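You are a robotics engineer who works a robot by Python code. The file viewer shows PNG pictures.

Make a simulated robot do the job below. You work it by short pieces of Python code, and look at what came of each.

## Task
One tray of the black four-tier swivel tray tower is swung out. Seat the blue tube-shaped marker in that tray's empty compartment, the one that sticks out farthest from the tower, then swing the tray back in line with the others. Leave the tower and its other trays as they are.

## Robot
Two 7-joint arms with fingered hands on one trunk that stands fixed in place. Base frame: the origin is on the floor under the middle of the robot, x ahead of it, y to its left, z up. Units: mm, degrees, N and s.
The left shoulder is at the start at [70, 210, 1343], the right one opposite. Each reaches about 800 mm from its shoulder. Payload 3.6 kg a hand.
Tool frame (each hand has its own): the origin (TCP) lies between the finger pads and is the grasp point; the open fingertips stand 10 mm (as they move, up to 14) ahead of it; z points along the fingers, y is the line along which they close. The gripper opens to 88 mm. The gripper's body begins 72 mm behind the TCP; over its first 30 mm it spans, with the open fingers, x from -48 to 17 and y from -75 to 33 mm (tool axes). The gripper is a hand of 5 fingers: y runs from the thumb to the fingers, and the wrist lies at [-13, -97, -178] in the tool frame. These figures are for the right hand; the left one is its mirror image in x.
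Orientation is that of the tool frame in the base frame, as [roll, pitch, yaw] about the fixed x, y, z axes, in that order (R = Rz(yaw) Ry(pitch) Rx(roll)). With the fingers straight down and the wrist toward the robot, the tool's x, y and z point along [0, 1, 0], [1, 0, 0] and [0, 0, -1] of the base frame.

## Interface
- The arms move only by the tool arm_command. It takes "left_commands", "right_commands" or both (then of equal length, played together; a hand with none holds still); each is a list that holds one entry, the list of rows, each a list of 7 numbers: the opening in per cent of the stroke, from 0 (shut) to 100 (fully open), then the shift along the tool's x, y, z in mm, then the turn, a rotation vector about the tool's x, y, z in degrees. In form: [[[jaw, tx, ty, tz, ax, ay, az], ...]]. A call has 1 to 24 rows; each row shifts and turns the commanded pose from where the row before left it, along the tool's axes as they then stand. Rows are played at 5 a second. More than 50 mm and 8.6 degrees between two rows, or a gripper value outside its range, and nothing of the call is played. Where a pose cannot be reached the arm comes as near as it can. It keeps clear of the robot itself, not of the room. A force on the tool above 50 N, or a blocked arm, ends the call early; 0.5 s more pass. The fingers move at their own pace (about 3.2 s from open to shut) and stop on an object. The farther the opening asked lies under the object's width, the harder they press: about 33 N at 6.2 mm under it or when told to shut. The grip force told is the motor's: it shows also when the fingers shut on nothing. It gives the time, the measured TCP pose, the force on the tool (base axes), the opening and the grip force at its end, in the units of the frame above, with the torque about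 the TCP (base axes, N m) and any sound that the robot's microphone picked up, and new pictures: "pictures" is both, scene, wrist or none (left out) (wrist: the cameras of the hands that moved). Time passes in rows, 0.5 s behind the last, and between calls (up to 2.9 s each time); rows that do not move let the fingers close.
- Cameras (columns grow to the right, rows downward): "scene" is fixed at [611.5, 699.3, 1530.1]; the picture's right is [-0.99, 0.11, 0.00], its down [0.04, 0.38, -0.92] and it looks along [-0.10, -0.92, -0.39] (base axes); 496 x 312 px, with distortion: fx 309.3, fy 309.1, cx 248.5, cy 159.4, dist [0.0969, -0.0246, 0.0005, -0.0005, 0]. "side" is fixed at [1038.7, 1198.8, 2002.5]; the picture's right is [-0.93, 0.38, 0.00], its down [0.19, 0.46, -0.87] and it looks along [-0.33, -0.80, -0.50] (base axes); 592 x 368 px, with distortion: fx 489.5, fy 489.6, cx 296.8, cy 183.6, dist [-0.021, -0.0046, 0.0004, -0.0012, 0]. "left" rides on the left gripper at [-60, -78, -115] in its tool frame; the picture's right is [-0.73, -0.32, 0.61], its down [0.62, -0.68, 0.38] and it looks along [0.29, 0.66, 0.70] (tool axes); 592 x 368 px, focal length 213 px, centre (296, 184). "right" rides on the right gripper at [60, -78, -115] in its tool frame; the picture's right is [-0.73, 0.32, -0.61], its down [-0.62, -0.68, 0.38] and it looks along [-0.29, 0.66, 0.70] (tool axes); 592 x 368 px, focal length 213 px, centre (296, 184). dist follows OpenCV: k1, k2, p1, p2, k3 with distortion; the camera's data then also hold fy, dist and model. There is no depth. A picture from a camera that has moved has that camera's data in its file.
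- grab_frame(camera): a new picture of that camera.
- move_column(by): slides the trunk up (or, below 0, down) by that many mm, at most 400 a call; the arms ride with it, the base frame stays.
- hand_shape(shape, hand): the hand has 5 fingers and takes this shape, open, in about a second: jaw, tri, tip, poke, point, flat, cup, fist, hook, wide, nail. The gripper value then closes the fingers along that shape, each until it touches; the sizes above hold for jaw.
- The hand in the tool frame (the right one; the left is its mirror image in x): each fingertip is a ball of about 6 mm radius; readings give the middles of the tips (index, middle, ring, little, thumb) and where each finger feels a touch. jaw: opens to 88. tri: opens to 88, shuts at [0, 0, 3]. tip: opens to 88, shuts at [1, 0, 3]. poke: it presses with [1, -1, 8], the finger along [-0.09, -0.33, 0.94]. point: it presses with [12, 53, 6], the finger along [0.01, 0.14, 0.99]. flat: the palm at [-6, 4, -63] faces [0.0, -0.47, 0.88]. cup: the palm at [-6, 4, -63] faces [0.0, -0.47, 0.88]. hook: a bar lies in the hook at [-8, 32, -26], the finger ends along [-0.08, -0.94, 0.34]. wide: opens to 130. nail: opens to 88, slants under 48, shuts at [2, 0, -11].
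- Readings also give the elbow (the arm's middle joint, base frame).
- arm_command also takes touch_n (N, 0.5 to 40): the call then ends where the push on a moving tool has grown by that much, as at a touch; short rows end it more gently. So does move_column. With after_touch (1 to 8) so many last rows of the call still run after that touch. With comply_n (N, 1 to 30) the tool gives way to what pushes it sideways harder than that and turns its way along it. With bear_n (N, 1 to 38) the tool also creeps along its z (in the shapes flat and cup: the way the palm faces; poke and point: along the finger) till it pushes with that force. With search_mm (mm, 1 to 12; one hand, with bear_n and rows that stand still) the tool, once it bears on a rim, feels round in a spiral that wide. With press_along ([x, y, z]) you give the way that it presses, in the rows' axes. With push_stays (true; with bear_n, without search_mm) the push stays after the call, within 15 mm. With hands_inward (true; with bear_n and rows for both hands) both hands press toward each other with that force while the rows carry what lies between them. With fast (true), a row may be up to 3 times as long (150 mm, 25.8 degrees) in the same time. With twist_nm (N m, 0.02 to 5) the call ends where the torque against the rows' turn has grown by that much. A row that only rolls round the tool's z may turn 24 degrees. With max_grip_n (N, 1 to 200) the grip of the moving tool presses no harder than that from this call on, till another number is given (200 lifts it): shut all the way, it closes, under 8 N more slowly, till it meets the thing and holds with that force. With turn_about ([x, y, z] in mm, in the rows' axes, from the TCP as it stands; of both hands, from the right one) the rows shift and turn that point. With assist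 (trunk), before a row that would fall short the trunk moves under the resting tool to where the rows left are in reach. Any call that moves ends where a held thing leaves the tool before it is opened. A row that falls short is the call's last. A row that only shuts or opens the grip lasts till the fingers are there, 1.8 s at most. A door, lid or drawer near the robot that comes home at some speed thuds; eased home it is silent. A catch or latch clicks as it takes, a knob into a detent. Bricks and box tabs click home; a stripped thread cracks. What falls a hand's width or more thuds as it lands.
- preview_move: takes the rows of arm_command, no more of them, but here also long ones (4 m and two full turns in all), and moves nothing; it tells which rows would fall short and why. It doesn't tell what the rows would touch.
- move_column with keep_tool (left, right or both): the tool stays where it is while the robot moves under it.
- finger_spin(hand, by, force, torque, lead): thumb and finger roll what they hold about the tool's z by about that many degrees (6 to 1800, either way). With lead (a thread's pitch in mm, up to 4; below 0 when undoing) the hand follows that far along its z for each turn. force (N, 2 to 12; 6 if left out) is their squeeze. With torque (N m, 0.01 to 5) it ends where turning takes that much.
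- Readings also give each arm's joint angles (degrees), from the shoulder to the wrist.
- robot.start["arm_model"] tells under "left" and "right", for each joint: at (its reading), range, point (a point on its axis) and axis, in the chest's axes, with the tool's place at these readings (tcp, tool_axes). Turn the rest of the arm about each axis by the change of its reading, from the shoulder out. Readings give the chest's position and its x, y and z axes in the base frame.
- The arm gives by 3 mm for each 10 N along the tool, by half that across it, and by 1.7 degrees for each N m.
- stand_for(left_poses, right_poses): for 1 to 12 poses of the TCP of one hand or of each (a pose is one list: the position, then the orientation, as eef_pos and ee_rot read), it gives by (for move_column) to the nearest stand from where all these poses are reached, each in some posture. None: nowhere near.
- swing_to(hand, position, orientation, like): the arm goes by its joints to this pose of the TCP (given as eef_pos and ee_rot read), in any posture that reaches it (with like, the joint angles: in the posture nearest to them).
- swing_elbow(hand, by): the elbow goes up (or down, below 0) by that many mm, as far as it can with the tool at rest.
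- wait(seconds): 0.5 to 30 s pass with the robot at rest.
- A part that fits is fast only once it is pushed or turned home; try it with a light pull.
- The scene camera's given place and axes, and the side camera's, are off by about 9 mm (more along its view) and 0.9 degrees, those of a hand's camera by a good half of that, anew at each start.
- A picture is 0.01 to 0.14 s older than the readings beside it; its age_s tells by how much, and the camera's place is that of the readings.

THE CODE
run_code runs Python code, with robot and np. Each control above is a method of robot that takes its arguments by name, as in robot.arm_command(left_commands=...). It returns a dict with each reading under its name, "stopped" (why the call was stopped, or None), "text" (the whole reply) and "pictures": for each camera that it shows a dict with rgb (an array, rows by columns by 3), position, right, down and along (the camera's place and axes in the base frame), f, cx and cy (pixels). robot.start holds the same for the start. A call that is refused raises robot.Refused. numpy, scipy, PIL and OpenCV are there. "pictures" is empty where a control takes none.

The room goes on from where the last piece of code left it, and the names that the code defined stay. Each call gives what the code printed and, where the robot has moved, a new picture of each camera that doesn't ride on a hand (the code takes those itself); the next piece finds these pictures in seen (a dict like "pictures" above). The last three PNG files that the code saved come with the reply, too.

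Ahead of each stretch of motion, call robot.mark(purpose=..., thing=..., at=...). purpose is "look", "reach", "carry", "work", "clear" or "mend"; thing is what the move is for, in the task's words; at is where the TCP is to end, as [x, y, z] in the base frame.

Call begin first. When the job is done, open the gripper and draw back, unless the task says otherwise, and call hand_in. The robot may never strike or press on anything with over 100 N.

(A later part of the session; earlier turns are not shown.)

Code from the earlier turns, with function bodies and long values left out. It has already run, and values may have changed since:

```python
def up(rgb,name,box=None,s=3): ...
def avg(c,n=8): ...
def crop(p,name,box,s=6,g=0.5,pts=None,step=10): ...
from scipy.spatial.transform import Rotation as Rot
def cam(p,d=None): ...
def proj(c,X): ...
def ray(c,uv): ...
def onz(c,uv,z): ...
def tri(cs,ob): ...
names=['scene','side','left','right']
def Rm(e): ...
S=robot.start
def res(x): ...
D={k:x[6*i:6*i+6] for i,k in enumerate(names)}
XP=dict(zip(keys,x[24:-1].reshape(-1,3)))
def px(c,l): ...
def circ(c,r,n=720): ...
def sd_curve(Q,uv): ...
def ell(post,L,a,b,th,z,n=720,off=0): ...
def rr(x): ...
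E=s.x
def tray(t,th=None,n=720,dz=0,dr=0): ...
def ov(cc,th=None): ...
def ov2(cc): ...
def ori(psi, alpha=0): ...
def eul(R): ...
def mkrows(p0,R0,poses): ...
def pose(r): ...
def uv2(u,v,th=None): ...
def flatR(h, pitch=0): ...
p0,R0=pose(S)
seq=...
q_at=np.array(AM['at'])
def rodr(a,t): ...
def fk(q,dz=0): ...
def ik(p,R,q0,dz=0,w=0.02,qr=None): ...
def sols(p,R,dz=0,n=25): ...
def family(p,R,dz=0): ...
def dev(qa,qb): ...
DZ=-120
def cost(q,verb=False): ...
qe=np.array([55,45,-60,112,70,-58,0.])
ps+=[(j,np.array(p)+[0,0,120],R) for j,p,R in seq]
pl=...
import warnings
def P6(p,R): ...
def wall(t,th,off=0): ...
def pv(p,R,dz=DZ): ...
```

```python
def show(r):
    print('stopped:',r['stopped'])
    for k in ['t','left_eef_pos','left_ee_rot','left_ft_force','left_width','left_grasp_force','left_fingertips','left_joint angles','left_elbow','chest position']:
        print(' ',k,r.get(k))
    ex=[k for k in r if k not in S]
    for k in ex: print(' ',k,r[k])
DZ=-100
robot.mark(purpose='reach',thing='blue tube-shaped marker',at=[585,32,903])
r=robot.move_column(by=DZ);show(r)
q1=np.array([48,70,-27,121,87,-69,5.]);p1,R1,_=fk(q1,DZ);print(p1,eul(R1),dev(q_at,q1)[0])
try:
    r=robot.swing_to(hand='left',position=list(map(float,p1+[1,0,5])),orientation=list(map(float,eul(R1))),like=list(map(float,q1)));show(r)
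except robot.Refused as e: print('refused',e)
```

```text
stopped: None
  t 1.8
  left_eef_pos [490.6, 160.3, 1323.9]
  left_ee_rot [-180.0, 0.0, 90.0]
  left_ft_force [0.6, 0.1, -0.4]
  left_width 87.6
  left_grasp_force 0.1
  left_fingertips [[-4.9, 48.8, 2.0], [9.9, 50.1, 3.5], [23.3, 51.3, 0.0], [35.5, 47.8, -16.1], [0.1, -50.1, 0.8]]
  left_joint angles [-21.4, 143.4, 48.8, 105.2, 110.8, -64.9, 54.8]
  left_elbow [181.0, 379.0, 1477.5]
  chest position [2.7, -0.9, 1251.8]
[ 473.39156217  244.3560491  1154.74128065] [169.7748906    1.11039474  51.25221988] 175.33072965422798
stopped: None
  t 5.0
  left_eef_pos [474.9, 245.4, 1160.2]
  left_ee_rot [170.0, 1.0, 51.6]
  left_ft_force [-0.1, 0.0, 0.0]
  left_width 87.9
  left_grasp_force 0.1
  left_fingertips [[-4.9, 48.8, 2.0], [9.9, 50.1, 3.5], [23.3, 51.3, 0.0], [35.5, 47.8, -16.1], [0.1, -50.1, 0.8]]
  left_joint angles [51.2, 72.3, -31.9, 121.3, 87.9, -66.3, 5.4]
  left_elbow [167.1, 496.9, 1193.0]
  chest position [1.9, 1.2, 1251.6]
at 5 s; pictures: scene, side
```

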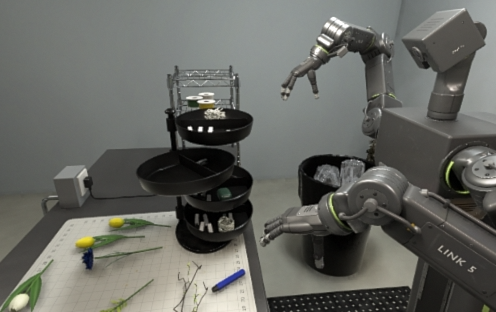

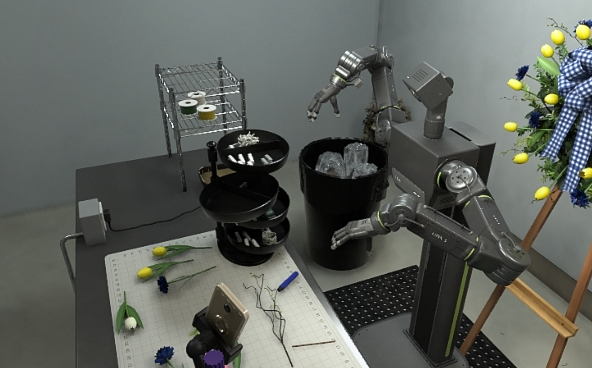

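```python
last=r
P1={c:avg(c) for c in names}
C1={k:cam(P1[k],D[k]) for k in names}
M=np.array([XP['mtip'],XP['mbutt']])
crop(P1['left'],'a.png',(200,0,592,368),3.5,0.6,pts=ov(C1['left'])+[('red',proj(C1['left'],M))],step=20)
crop(P1['right'],'b.png',(0,0,400,300),3.5,0.6,pts=ov(C1['right'])+[('red',proj(C1['right'],M))],step=20)
p,R=pose(last)
def pushpose(t,th,off,h,pitch=8,tip=(8,89,-16),z=1163):
    c,hh,_,_=wall(t,th,off);R=flatR(h,pitch);return np.r_[c,z]-R@np.array(tip),R
seq=[(45,[580,40,960],ori(-57)),(45,[585,32,903],ori(-57)),(0,[585,60,1100],ori(-57,5)),(0,[610,50,1215],ori(-55,15)),(0,[704,-84,1215],ori(-53,18)),(0,[704,-84,1157],ori(-53,15)),(0,[704,-84,1215],ori(-53,18))]
seq+=[(100,*pushpose(-75,E[7],20,-40))]+[(100,*pushpose(-75,th,3,-40+(th-124)*.3)) for th in (124,140,160,179)]
print(robot.preview_move(left_commands=[mkrows(p,R,seq)])['text'])
```

```text
every row is in reach
left fingertips at the last pose, as now bent (base frame): [[534.0, -113.0, 1181.0], [533.0, -113.0, 1166.0], [531.0, -109.0, 1153.0], [527.0, -93.0, 1141.0], [435.0, -119.0, 1188.0]]
at 5 s; pictures: scene, side, a.png, b.png
```

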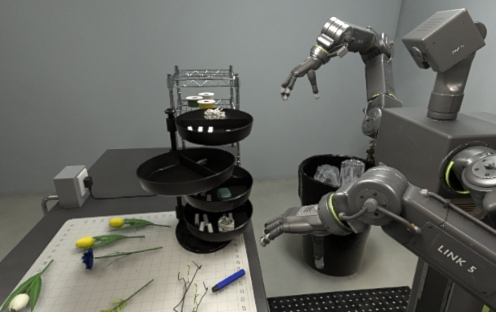

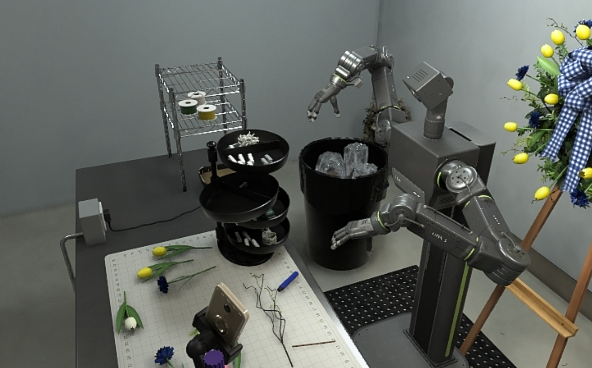

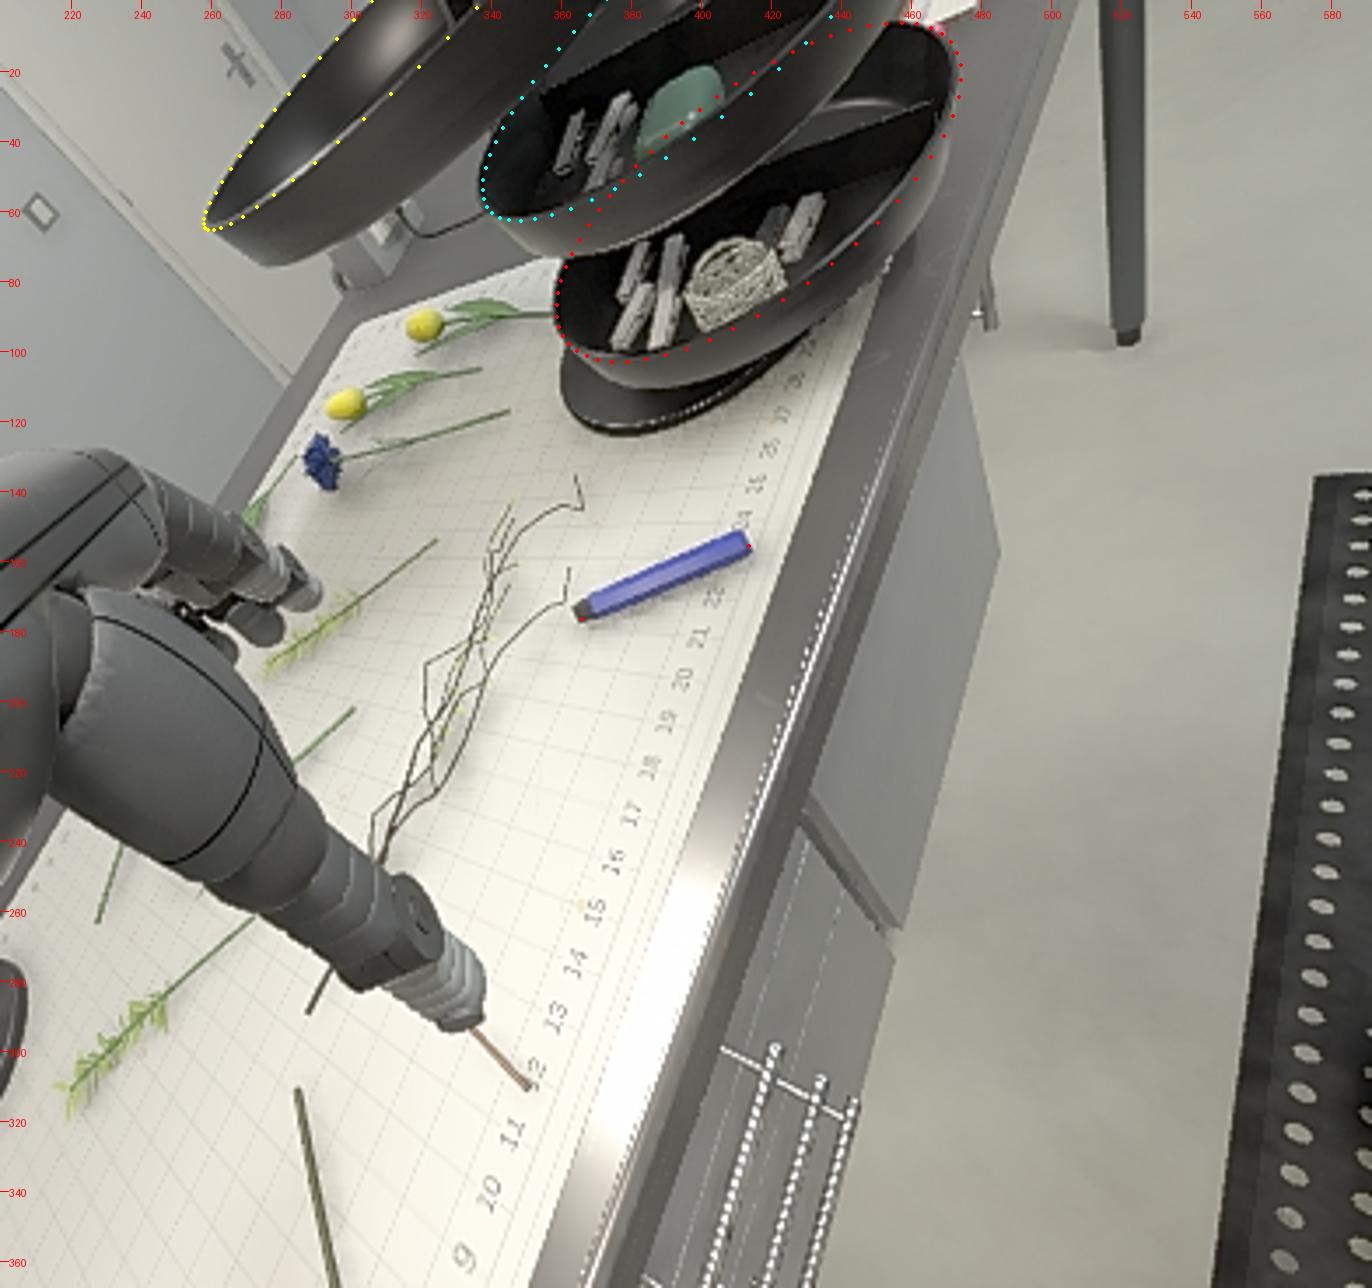

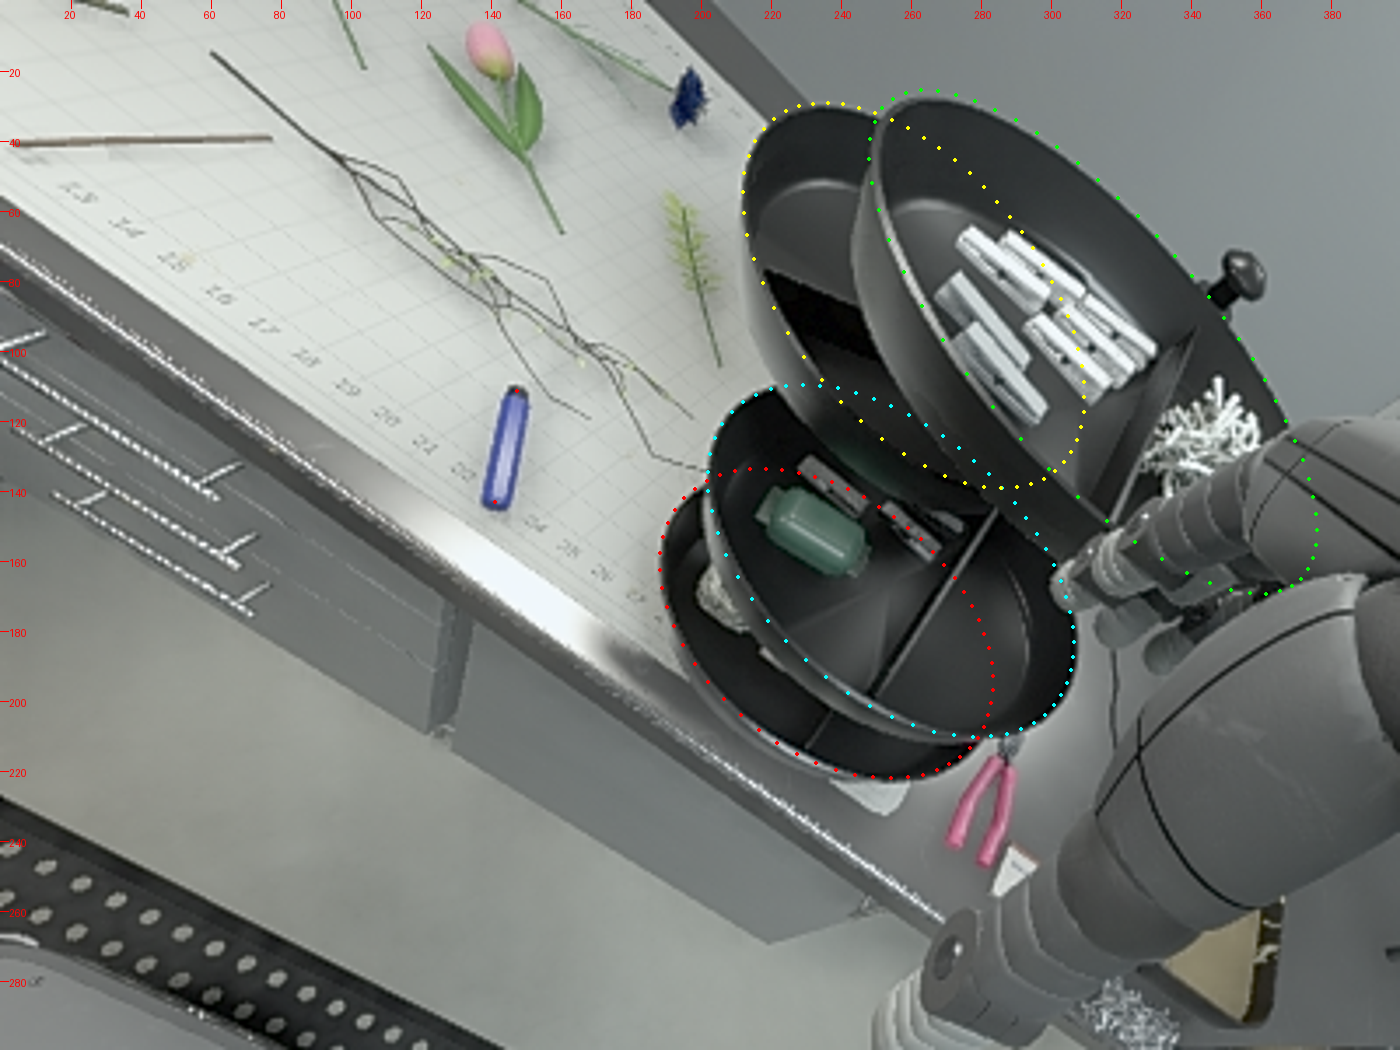

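```python
from scipy.interpolate import PchipInterpolator
def path(p,R,wps,jaw,step=32,astep=6.5,n=None):
    # smooth path through waypoints [(pos,R)], eased at both ends
    Ps=np.array([p]+[w[0] for w in wps],float);Rs=[R]+[w[1] for w in wps]
    rv=np.array([Rot.from_matrix(R.T@Q).as_rotvec(degrees=True) for Q in Rs])
    seg=np.maximum(np.linalg.norm(np.diff(Ps,axis=0),axis=1)/step,np.linalg.norm(np.diff(rv,axis=0),axis=1)/astep)
    s=np.r_[0,np.cumsum(seg)];f=PchipInterpolator(s,np.c_[Ps,rv])
    n=n or max(3,int(np.ceil(s[-1]+1.7)))
    w=np.minimum(1,np.minimum(np.arange(n)+1,n-np.arange(n))*0.385);u=np.cumsum(w)/w.sum()*s[-1]
    js=jaw if hasattr(jaw,'__len__') else [jaw]*n
    return [(js[min(i,len(js)-1)],v[:3],R@Rot.from_rotvec(v[3:],degrees=True).as_matrix()) for i,v in enumerate(f(np.minimum(u,s[-1])))]
def go(ps,check=True,**kw):
    global last
    p,R=pose(last);rows=mkrows(p,R,ps)
    if check:
        t=robot.preview_move(left_commands=[rows])['text']
        if 'every row is in reach' not in t: print(t);return None
    last=robot.arm_command(left_commands=[rows],**kw);show(last);return last
go(path(*pose(last),[([560,80,1010],ori(-53,2)),([583,34,945],ori(-57))],52))
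P2={c:avg(c) for c in names}
C2={k:cam(P2[k],D[k]) for k in names}
def tips(r): 
    p,R=pose(r);return np.array(r['left_fingertips'])@R.T+p
crop(P2['left'],'a.png',(220,100,480,330),5,0.8,pts=[('red',proj(C2['left'],M)),('lime',proj(C2['left'],tips(last)))])
crop(P2['scene'],'b.png',(180,210,290,312),9,0.8,pts=[('red',proj(C2['scene'],M)),('lime',proj(C2['scene'],tips(last)))])
crop(P2['right'],'c.png',(90,60,200,170),9,0.8,pts=[('red',proj(C2['right'],M)),('lime',proj(C2['right'],tips(last)))])
```

```text
stopped: None
  t 8.7
  left_eef_pos [583.8, 34.3, 947.8]
  left_ee_rot [179.5, 0.1, 32.8]
  left_ft_force [-0.5, -0.4, -0.1]
  left_width 45.8
  left_grasp_force 0.0
  left_fingertips [[-5.4, 29.3, 4.3], [9.2, 28.6, 3.0], [23.7, 28.9, 0.6], [36.1, 30.9, -10.2], [-0.2, -28.9, 3.6]]
  left_joint angles [56.3, 24.8, -60.4, 81.0, 65.4, -60.5, -12.6]
  left_elbow [319.3, 316.9, 1096.0]
  chest position [1.3, -0.5, 1252.5]
  left joints allow a turn about the tool's z of [50.0, -130.0]
at 9 s; pictures: scene, side, a.png, b.png, c.png
```

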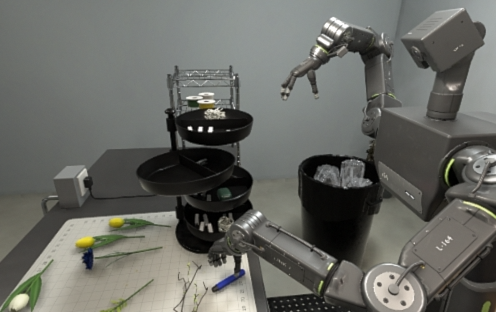

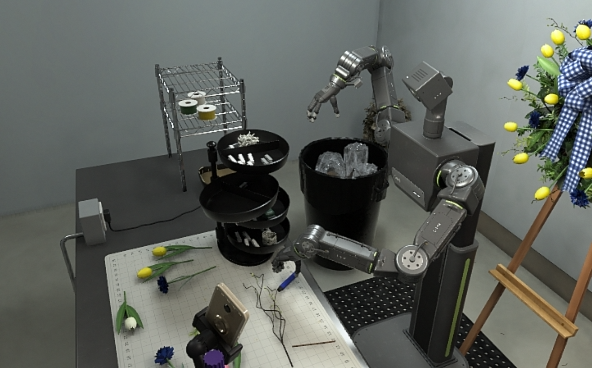

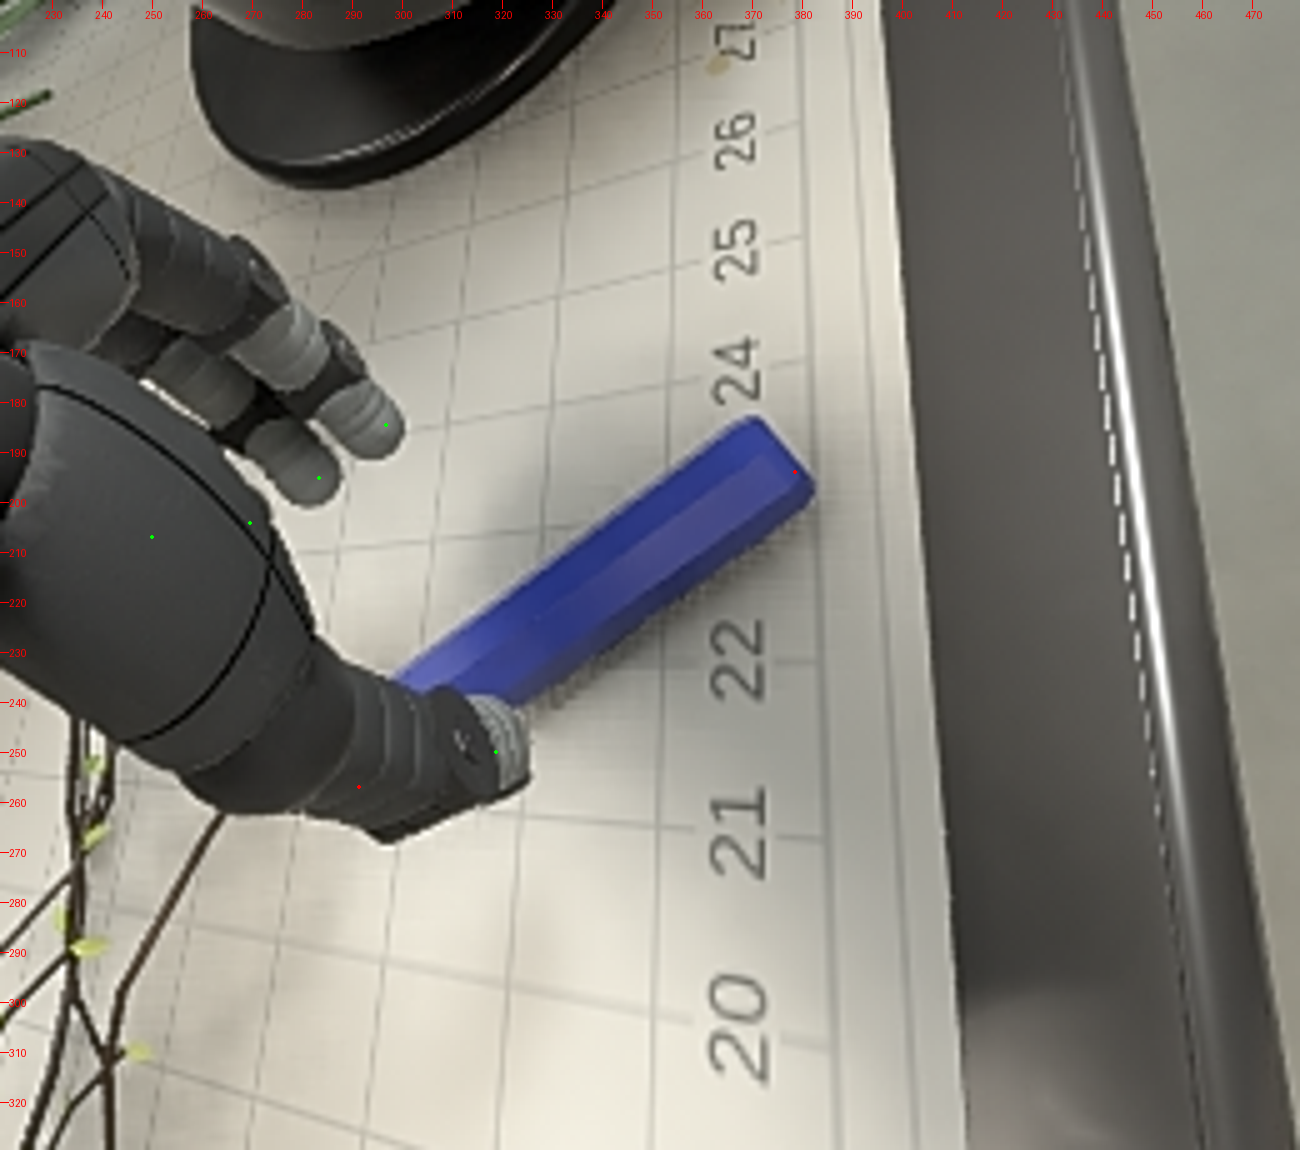

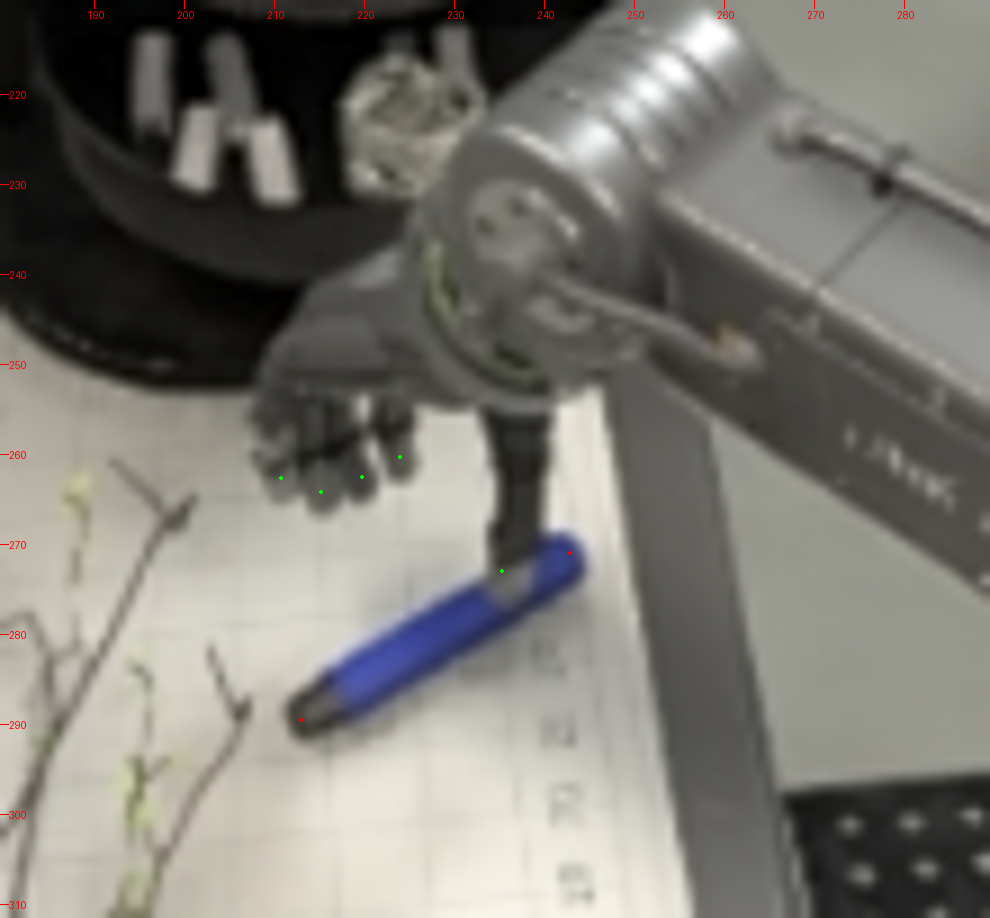

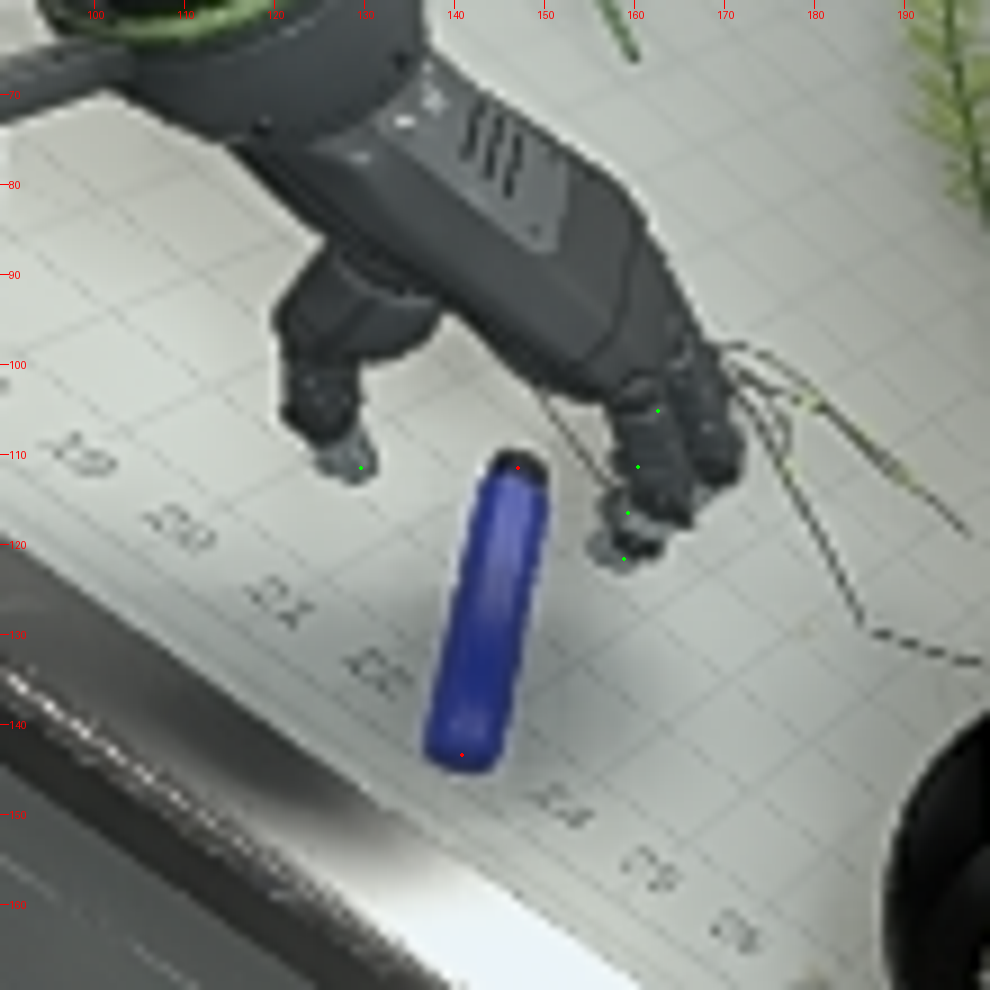

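```python
go(path(*pose(last),[([584,30.5,902],ori(-57))],45,step=12),touch_n=3)
P3={c:avg(c,4) for c in names}
C3={k:cam(P3[k],D[k]) for k in names}
print(last['text'][:1500])
crop(P3['left'],'a.png',(220,100,480,330),4,0.8,pts=[('red',proj(C3['left'],M)),('lime',proj(C3['left'],tips(last)))])
crop(P3['scene'],'b.png',(180,210,290,312),8,0.8,pts=[('red',proj(C3['scene'],M)),('lime',proj(C3['scene'],tips(last)))])
crop(P3['right'],'c.png',(90,60,200,170),8,0.8,pts=[('red',proj(C3['right'],M)),('lime',proj(C3['right'],tips(last)))])
```

```text
stopped: None
  t 11.2
  left_eef_pos [582.5, 28.1, 900.8]
  left_ee_rot [-179.8, -0.1, 32.8]
  left_ft_force [0.1, 0.0, 0.6]
  left_width 38.9
  left_grasp_force 0.0
  left_fingertips [[-4.6, 25.9, 3.2], [9.5, 25.5, 3.2], [23.4, 26.3, -0.8], [35.6, 27.4, -10.4], [0.2, -26.0, 2.4]]
  left_joint angles [52.9, 22.3, -61.9, 75.8, 63.4, -55.8, -15.6]
  left_elbow [312.9, 304.2, 1078.2]
  chest position [1.0, -0.6, 1252.5]
  left_touch [[-9.0, 28.2, 10.1], None, None, None, [-2.8, -28.9, 8.9]]
  left joints allow a turn about the tool's z of [50.0, -130.0]
t: 11.2
left_eef_pos: [582.5, 28.1, 900.8]
left_ee_rot: [-179.8, -0.1, 32.8]
left_ft_force: [0.1, 0.0, 0.6]
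left_moment: [0.02, 0.05, 0.01]
left_width: 38.9
left_grasp_force: 0.0
left_shape: jaw
left_fingertips: [[-4.6, 25.9, 3.2], [9.5, 25.5, 3.2], [23.4, 26.3, -0.8], [35.6, 27.4, -10.4], [0.2, -26.0, 2.4]]
left_touch: [[-9.0, 28.2, 10.1], -, -, -, [-2.8, -28.9, 8.9]]
left_joint angles: [52.9, 22.3, -61.9, 75.8, 63.4, -55.8, -15.6]
left_elbow: [312.9, 304.2, 1078.2]
right_eef_pos: [333.4, -239.9, 1344.0]
right_ee_rot: [-179.9, 0.0, 90.1]
right_ft_force: [0.7, -0.2, 0.0]
right_moment: [-0.01, -0.02, -0.02]
right_width: 87.7
right_grasp_force: 0.1
right_shape: jaw
right_fingertips: [[5.3, 49.4, 1.9], [-9.3, 50.3, 2.8], [-23.4, 50.0, 0.5], [-36.3, 47.7, -15.8], [0.2, -50.1, 2.1]]
right_joint angles: [23.5, 132.6, 22.3, 127.2, -53.3, 69.2, -136.1]
right_elbow: [6.1, -429.7, 1452.8]
left joints allow a turn about the tool's z of: [50.0, -130.0]
trunk travel left (down, up): [-779.0, 161.0]
chest position: [1.0, -0.6, 1252.5]
chest axes: [[1.0, 0.0, -0.0018], [0.0, 1.0, 0.0006], [0.0018, -0.0006, 1.0]]
at 11 s; pictures: scene, side, a.png, b.png, c.png
```

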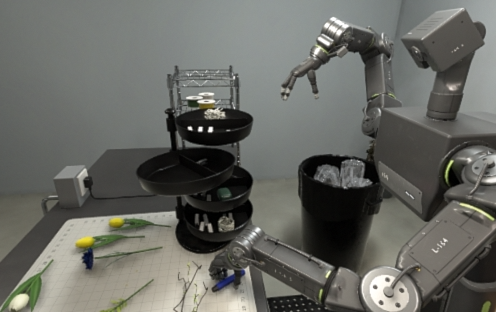

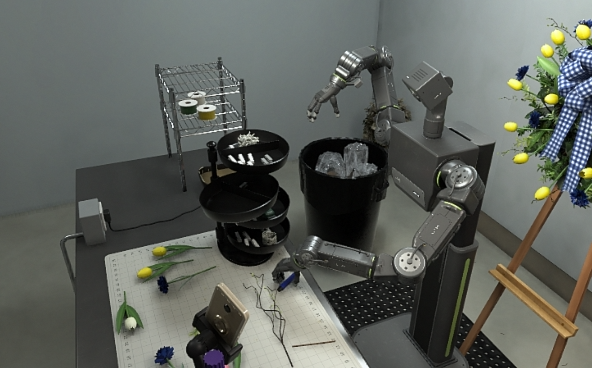

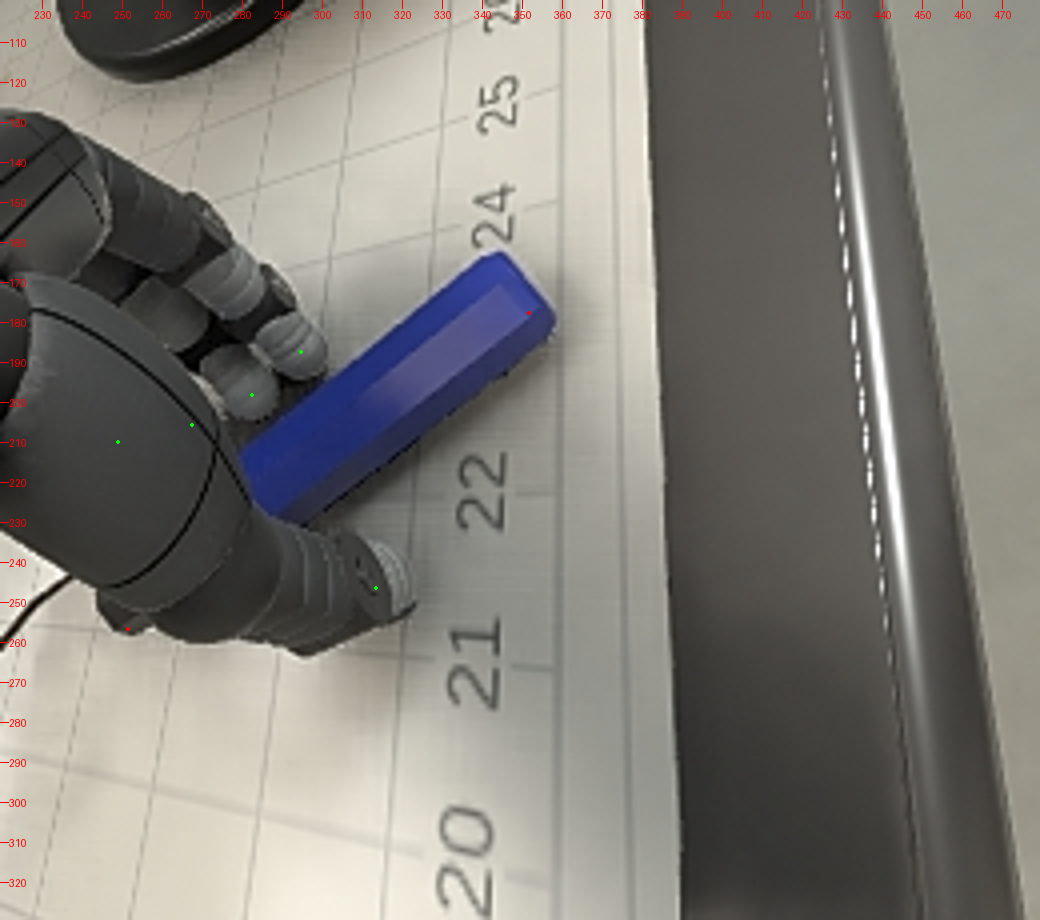

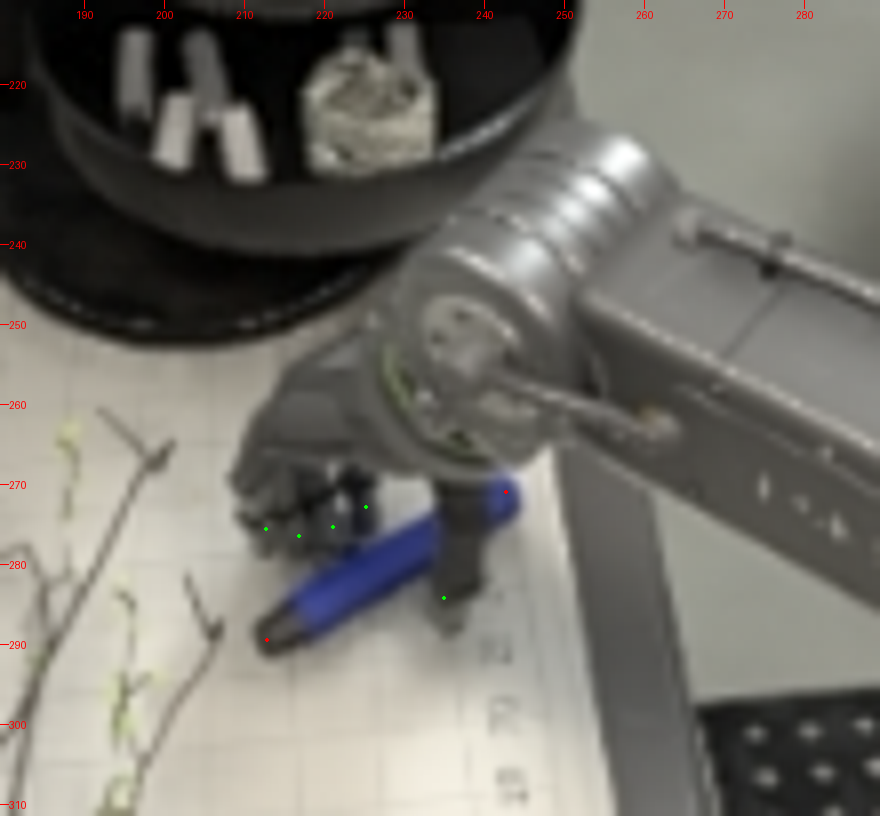

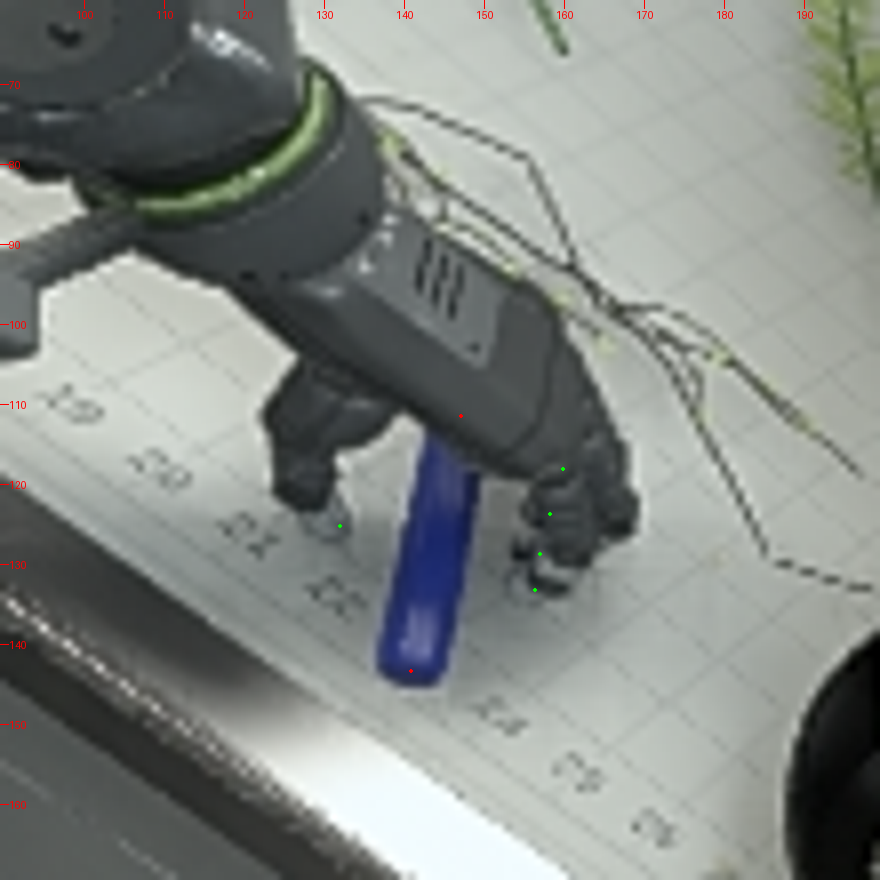

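```python
last=robot.arm_command(left_commands=[[[0,0,-0.5,-0.7,0,0,0],[0,0,0,0,0,0,0],[0,0,0,0,0,0,0]]],max_grip_n=12);show(last)
P3={c:avg(c,4) for c in names}
C3={k:cam(P3[k],D[k]) for k in names}
crop(P3['left'],'a.png',(220,100,480,330),4,0.8,pts=[('red',proj(C3['left'],M)),('lime',proj(C3['left'],tips(last)))])
crop(P3['right'],'c.png',(90,60,200,170),8,0.8,pts=[('red',proj(C3['right'],M)),('lime',proj(C3['right'],tips(last)))])
```

```text
stopped: None
  t 13.2
  left_eef_pos [582.4, 28.6, 901.3]
  left_ee_rot [-179.8, -0.1, 32.8]
  left_ft_force [0.4, -0.3, -0.6]
  left_width 10.5
  left_grasp_force 12.1
  left_fingertips [[-4.4, 12.6, 4.1], [10.5, 11.0, 4.1], [23.5, 10.4, 1.4], [34.8, 7.6, -9.9], [-2.0, -14.4, 2.6]]
  left_joint angles [52.9, 22.5, -61.8, 76.0, 63.4, -55.9, -15.5]
  left_elbow [311.2, 305.9, 1077.0]
  chest position [1.3, -0.6, 1252.5]
  left_mean force [-0.11, -0.01, -0.12]
  left_touch [[-5.1, 8.8, 3.1], [8.8, 7.0, 2.8], [22.3, 5.5, 1.3], None, [-0.2, -10.6, 1.6]]
  right_mean force [0.2, -0.01, -0.61]
  left joints allow a turn about the tool's z of [50.0, -130.0]
at 13 s; pictures: scene, side, a.png, c.png
```

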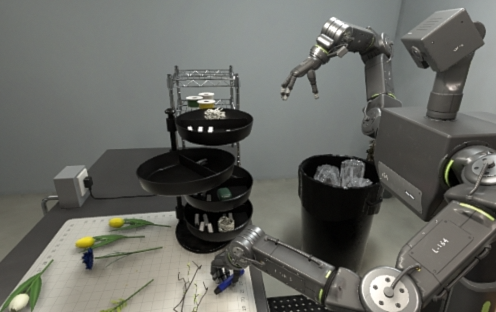

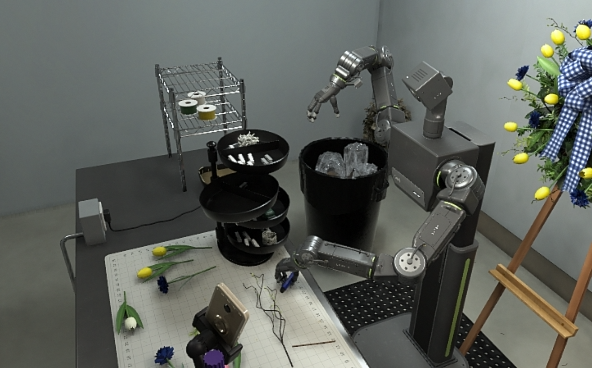

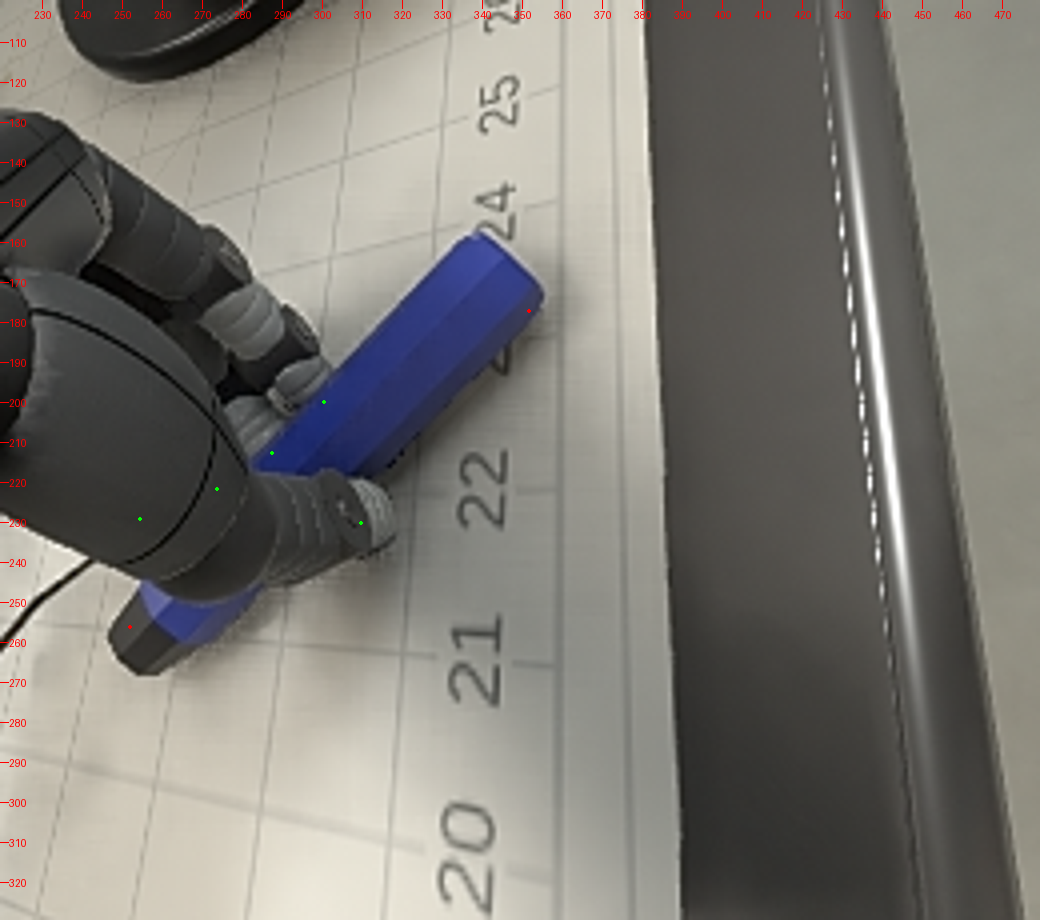

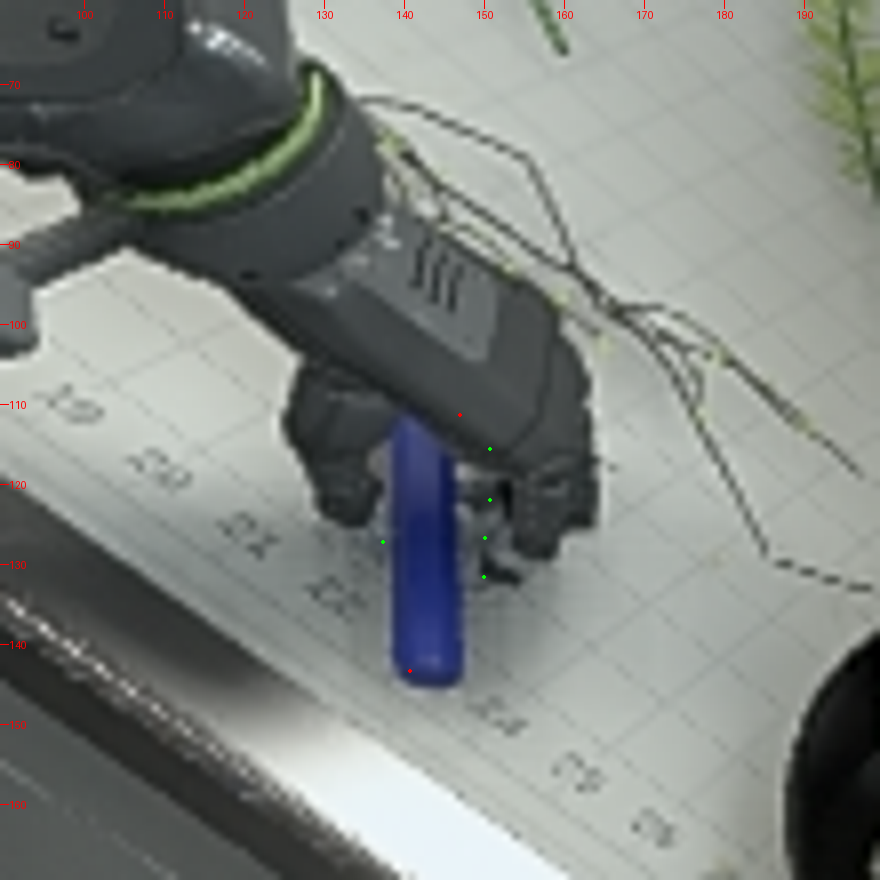

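```python
from scipy.spatial import cKDTree
def obst(th=None):
    o={}
    for t in range(4):
        o['tray%d'%t]=np.vstack([tray(t,th if t==2 else None,240,-44*f,-10*f) for f in np.linspace(0,1,10)]+([tray(t,None,120,-44,-d) for d in range(15,110,10)] if t==3 else []))
    o['div']=np.array([np.r_[uv2(u,3,th),z] for u in range(25,245,4) for z in range(1142,1174,5)])
    return {k:cKDTree(v) for k,v in o.items()}
OB=obst()
HS={'tips':[(x,y,3,8) for x,y in [(-5,22),(10,22),(24,22),(0,-23)]],
 'fing':[(x,y,z,r) for x in (-7,10,24,38) for y,z,r in [(22,-65,14),(36,-25,11),(30,-45,11)]],
 'thumb':[(0,-34,-12,11),(0,-38,-35,14),(0,-28,-60,20)],'palm':[(12,-10,-85,32),(13,-50,-120,38),(13,-97,-178,52)],
 'cam':[(-63,-85,-123,27)],'mark':[(x,-0.12*x-1,1.5,10) for x in np.linspace(-45,52,8)]}
def clear(ps,HS=HS,OB=OB):
    out={}
    for k,sp in HS.items():
        sp=np.array(sp,float)
        for i,(j,p,R) in enumerate(ps):
            W=sp[:,:3]@R.T+p
            for o,T_ in OB.items():
                d=(T_.query(W)[0]-sp[:,3]).min()
                if k not in out or d<out[k][0]: out[k]=(round(d),o,i)
    return out
sh=np.array([69.8,210.7,1243])
for u,v in [(165,-72),(155,-75),(160,-70)]:
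  for psi,a in [(-55,12),(-52,12),(-52,15),(-49,12)]:
    p=np.r_[uv2(u,v),1155];R=ori(psi,a)
    w=p+R@[13,-97,-178]
    print(u,v,p.round(0),psi,a,round(np.linalg.norm(w-sh)),round(np.linalg.norm(w+[0,0,50]-sh)),clear([(0,p,R),(0,p+[0,0,25],R),(0,p+[0,0,50],R)]))
```

```text
165 -72 [ 704.  -85. 1155.] -55 12 601 608 {'tips': (39, 'tray2', 0), 'fing': (23, 'tray3', 2), 'thumb': (20, 'tray2', 0), 'palm': (30, 'tray3', 2), 'cam': (28, 'tray3', 1), 'mark': (17, 'tray2', 0)}
165 -72 [ 704.  -85. 1155.] -52 12 596 604 {'tips': (39, 'tray2', 0), 'fing': (23, 'tray3', 2), 'thumb': (21, 'tray2', 0), 'palm': (29, 'tray3', 2), 'cam': (23, 'tray3', 1), 'mark': (16, 'tray2', 0)}
165 -72 [ 704.  -85. 1155.] -52 15 589 596 {'tips': (40, 'tray2', 0), 'fing': (24, 'tray3', 2), 'thumb': (19, 'tray2', 0), 'palm': (30, 'tray3', 2), 'cam': (28, 'tray3', 1), 'mark': (16, 'tray2', 0)}
165 -72 [ 704.  -85. 1155.] -49 12 592 600 {'tips': (40, 'tray2', 0), 'fing': (24, 'tray3', 2), 'thumb': (22, 'tray2', 0), 'palm': (28, 'tray3', 2), 'cam': (17, 'tray3', 1), 'mark': (15, 'tray2', 0)}
155 -75 [ 712.  -91. 1155.] -55 12 610 618 {'tips': (47, 'tray2', 0), 'fing': (24, 'tray3', 2), 'thumb': (28, 'tray2', 0), 'palm': (30, 'tray3', 2), 'cam': (21, 'tray3', 1), 'mark': (20, 'tray2', 0)}
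155 -75 [ 712.  -91. 1155.] -52 12 606 613 {'tips': (47, 'tray2', 0), 'fing': (25, 'tray3', 2), 'thumb': (29, 'tray2', 0), 'palm': (28, 'tray3', 2), 'cam': (15, 'tray3', 1), 'mark': (19, 'tray2', 0)}
155 -75 [ 712.  -91. 1155.] -52 15 599 606 {'tips': (48, 'tray2', 0), 'fing': (25, 'tray3', 2), 'thumb': (27, 'tray2', 0), 'palm': (29, 'tray3', 2), 'cam': (21, 'tray3', 1), 'mark': (19, 'tray2', 0)}
155 -75 [ 712.  -91. 1155.] -49 12 602 609 {'tips': (48, 'tray2', 0), 'fing': (25, 'tray3', 2), 'thumb': (30, 'tray2', 0), 'palm': (27, 'tray3', 2), 'cam': (10, 'tray3', 1), 'mark': (18, 'tray2', 0)}
160 -70 [ 705.  -90. 1155.] -55 12 603 611 {'tips': (44, 'tray2', 0), 'fing': (20, 'tray3', 2), 'thumb': (25, 'tray2', 0), 'palm': (26, 'tray3', 2), 'cam': (23, 'tray3', 1), 'mark': (18, 'div', 0)}
160 -70 [ 705.  -90. 1155.] -52 12 599 606 {'tips': (45, 'tray2', 0), 'fing': (21, 'tray3', 2), 'thumb': (26, 'tray2', 0), 'palm': (25, 'tray3', 2), 'cam': (17, 'tray3', 1), 'mark': (19, 'div', 0)}
160 -70 [ 705.  -90. 1155.] -52 15 592 599 {'tips': (45, 'tray2', 0), 'fing': (21, 'tray3', 2), 'thumb': (24, 'tray2', 0), 'palm': (26, 'tray3', 2), 'cam': (23, 'tray3', 1), 'mark': (19, 'div', 0)}
160 -70 [ 705.  -90. 1155.] -49 12 595 602 {'tips': (45, 'tray2', 0), 'fing': (21, 'tray3', 2), 'thumb': (27, 'tray2', 0), 'palm': (24, 'tray3', 2), 'cam': (12, 'tray3', 1), 'mark': (19, 'div', 0)}
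at 13 s; pictures: none, as the robot has not moved
```

```python
tg=uv2(165,-70)
ps=path(*pose(last),[([582,31,950],ori(-57,1)),([595,48,1120],ori(-56,12)),([622,30,1215],ori(-55,19)),([680,-55,1222],ori(-53,20)),(np.r_[tg,1195],ori(-52,18))],0,step=30)
fine=path(*pose(last),[(p,R) for j,p,R in ps],0,n=80)
cl=clear(fine);print(len(ps),cl)
if min(v[0] for v in cl.values())>=17:
    robot.mark(purpose='carry',thing='blue tube-shaped marker',at=[float(tg[0]),float(tg[1]),1155])
    go(ps)
    P4={c:avg(c,6) for c in names}
    C4={k:cam(P4[k],D[k]) for k in names}
    dv=np.array([np.r_[uv2(u,3),1172] for u in range(25,245,20)])
    p,R=pose(last);mk=np.array([[54,-7.5,1],[-47,4.5,2]])@R.T+p
    mkf=mk.copy();mkf[:,2]=1151
    crop(P4['left'],'a.png',(150,0,592,368),3,0.5,pts=ov(C4['left'])+[('white',proj(C4['left'],dv)),('red',proj(C4['left'],mk)),('orange',proj(C4['left'],mkf))],step=20)
    crop(P4['scene'],'b.png',(125,80,275,220),7,pts=ov(C4['scene'])+[('red',proj(C4['scene'],mk))])
    crop(P4['side'],'c.png',(185,120,315,240),8,pts=ov(C4['side'])+[('red',proj(C4['side'],mk))])
```

```text
18 {'tips': (20, 'tray2', 66), 'fing': (24, 'tray3', 75), 'thumb': (27, 'tray2', 69), 'palm': (31, 'tray3', 78), 'cam': (30, 'tray3', 79), 'mark': (18, 'tray3', 72)}
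stopped: None
  t 18.3
  left_eef_pos [701.2, -85.7, 1195.6]
  left_ee_rot [162.3, 0.1, 38.0]
  left_ft_force [0.4, 0.6, 0.7]
  left_width 10.1
  left_grasp_force 11.8
  left_fingertips [[-5.2, 12.2, 3.3], [10.5, 11.0, 4.1], [23.9, 10.2, 1.1], [34.8, 7.6, -9.9], [0.0, -14.5, 3.1]]
  left_joint angles [86.4, -1.9, -52.5, 40.2, 73.9, -57.7, -18.9]
  left_elbow [374.8, 176.2, 1241.5]
  chest position [3.2, -1.2, 1252.5]
  left_touch [[-5.7, 7.8, 3.9], [9.2, 7.0, 3.4], [22.8, 5.3, 1.5], None, [0.6, -11.3, 2.0]]
  left joints allow a turn about the tool's z of [10.0, -80.0]
at 18 s; pictures: scene, side, a.png, b.png, c.png
```

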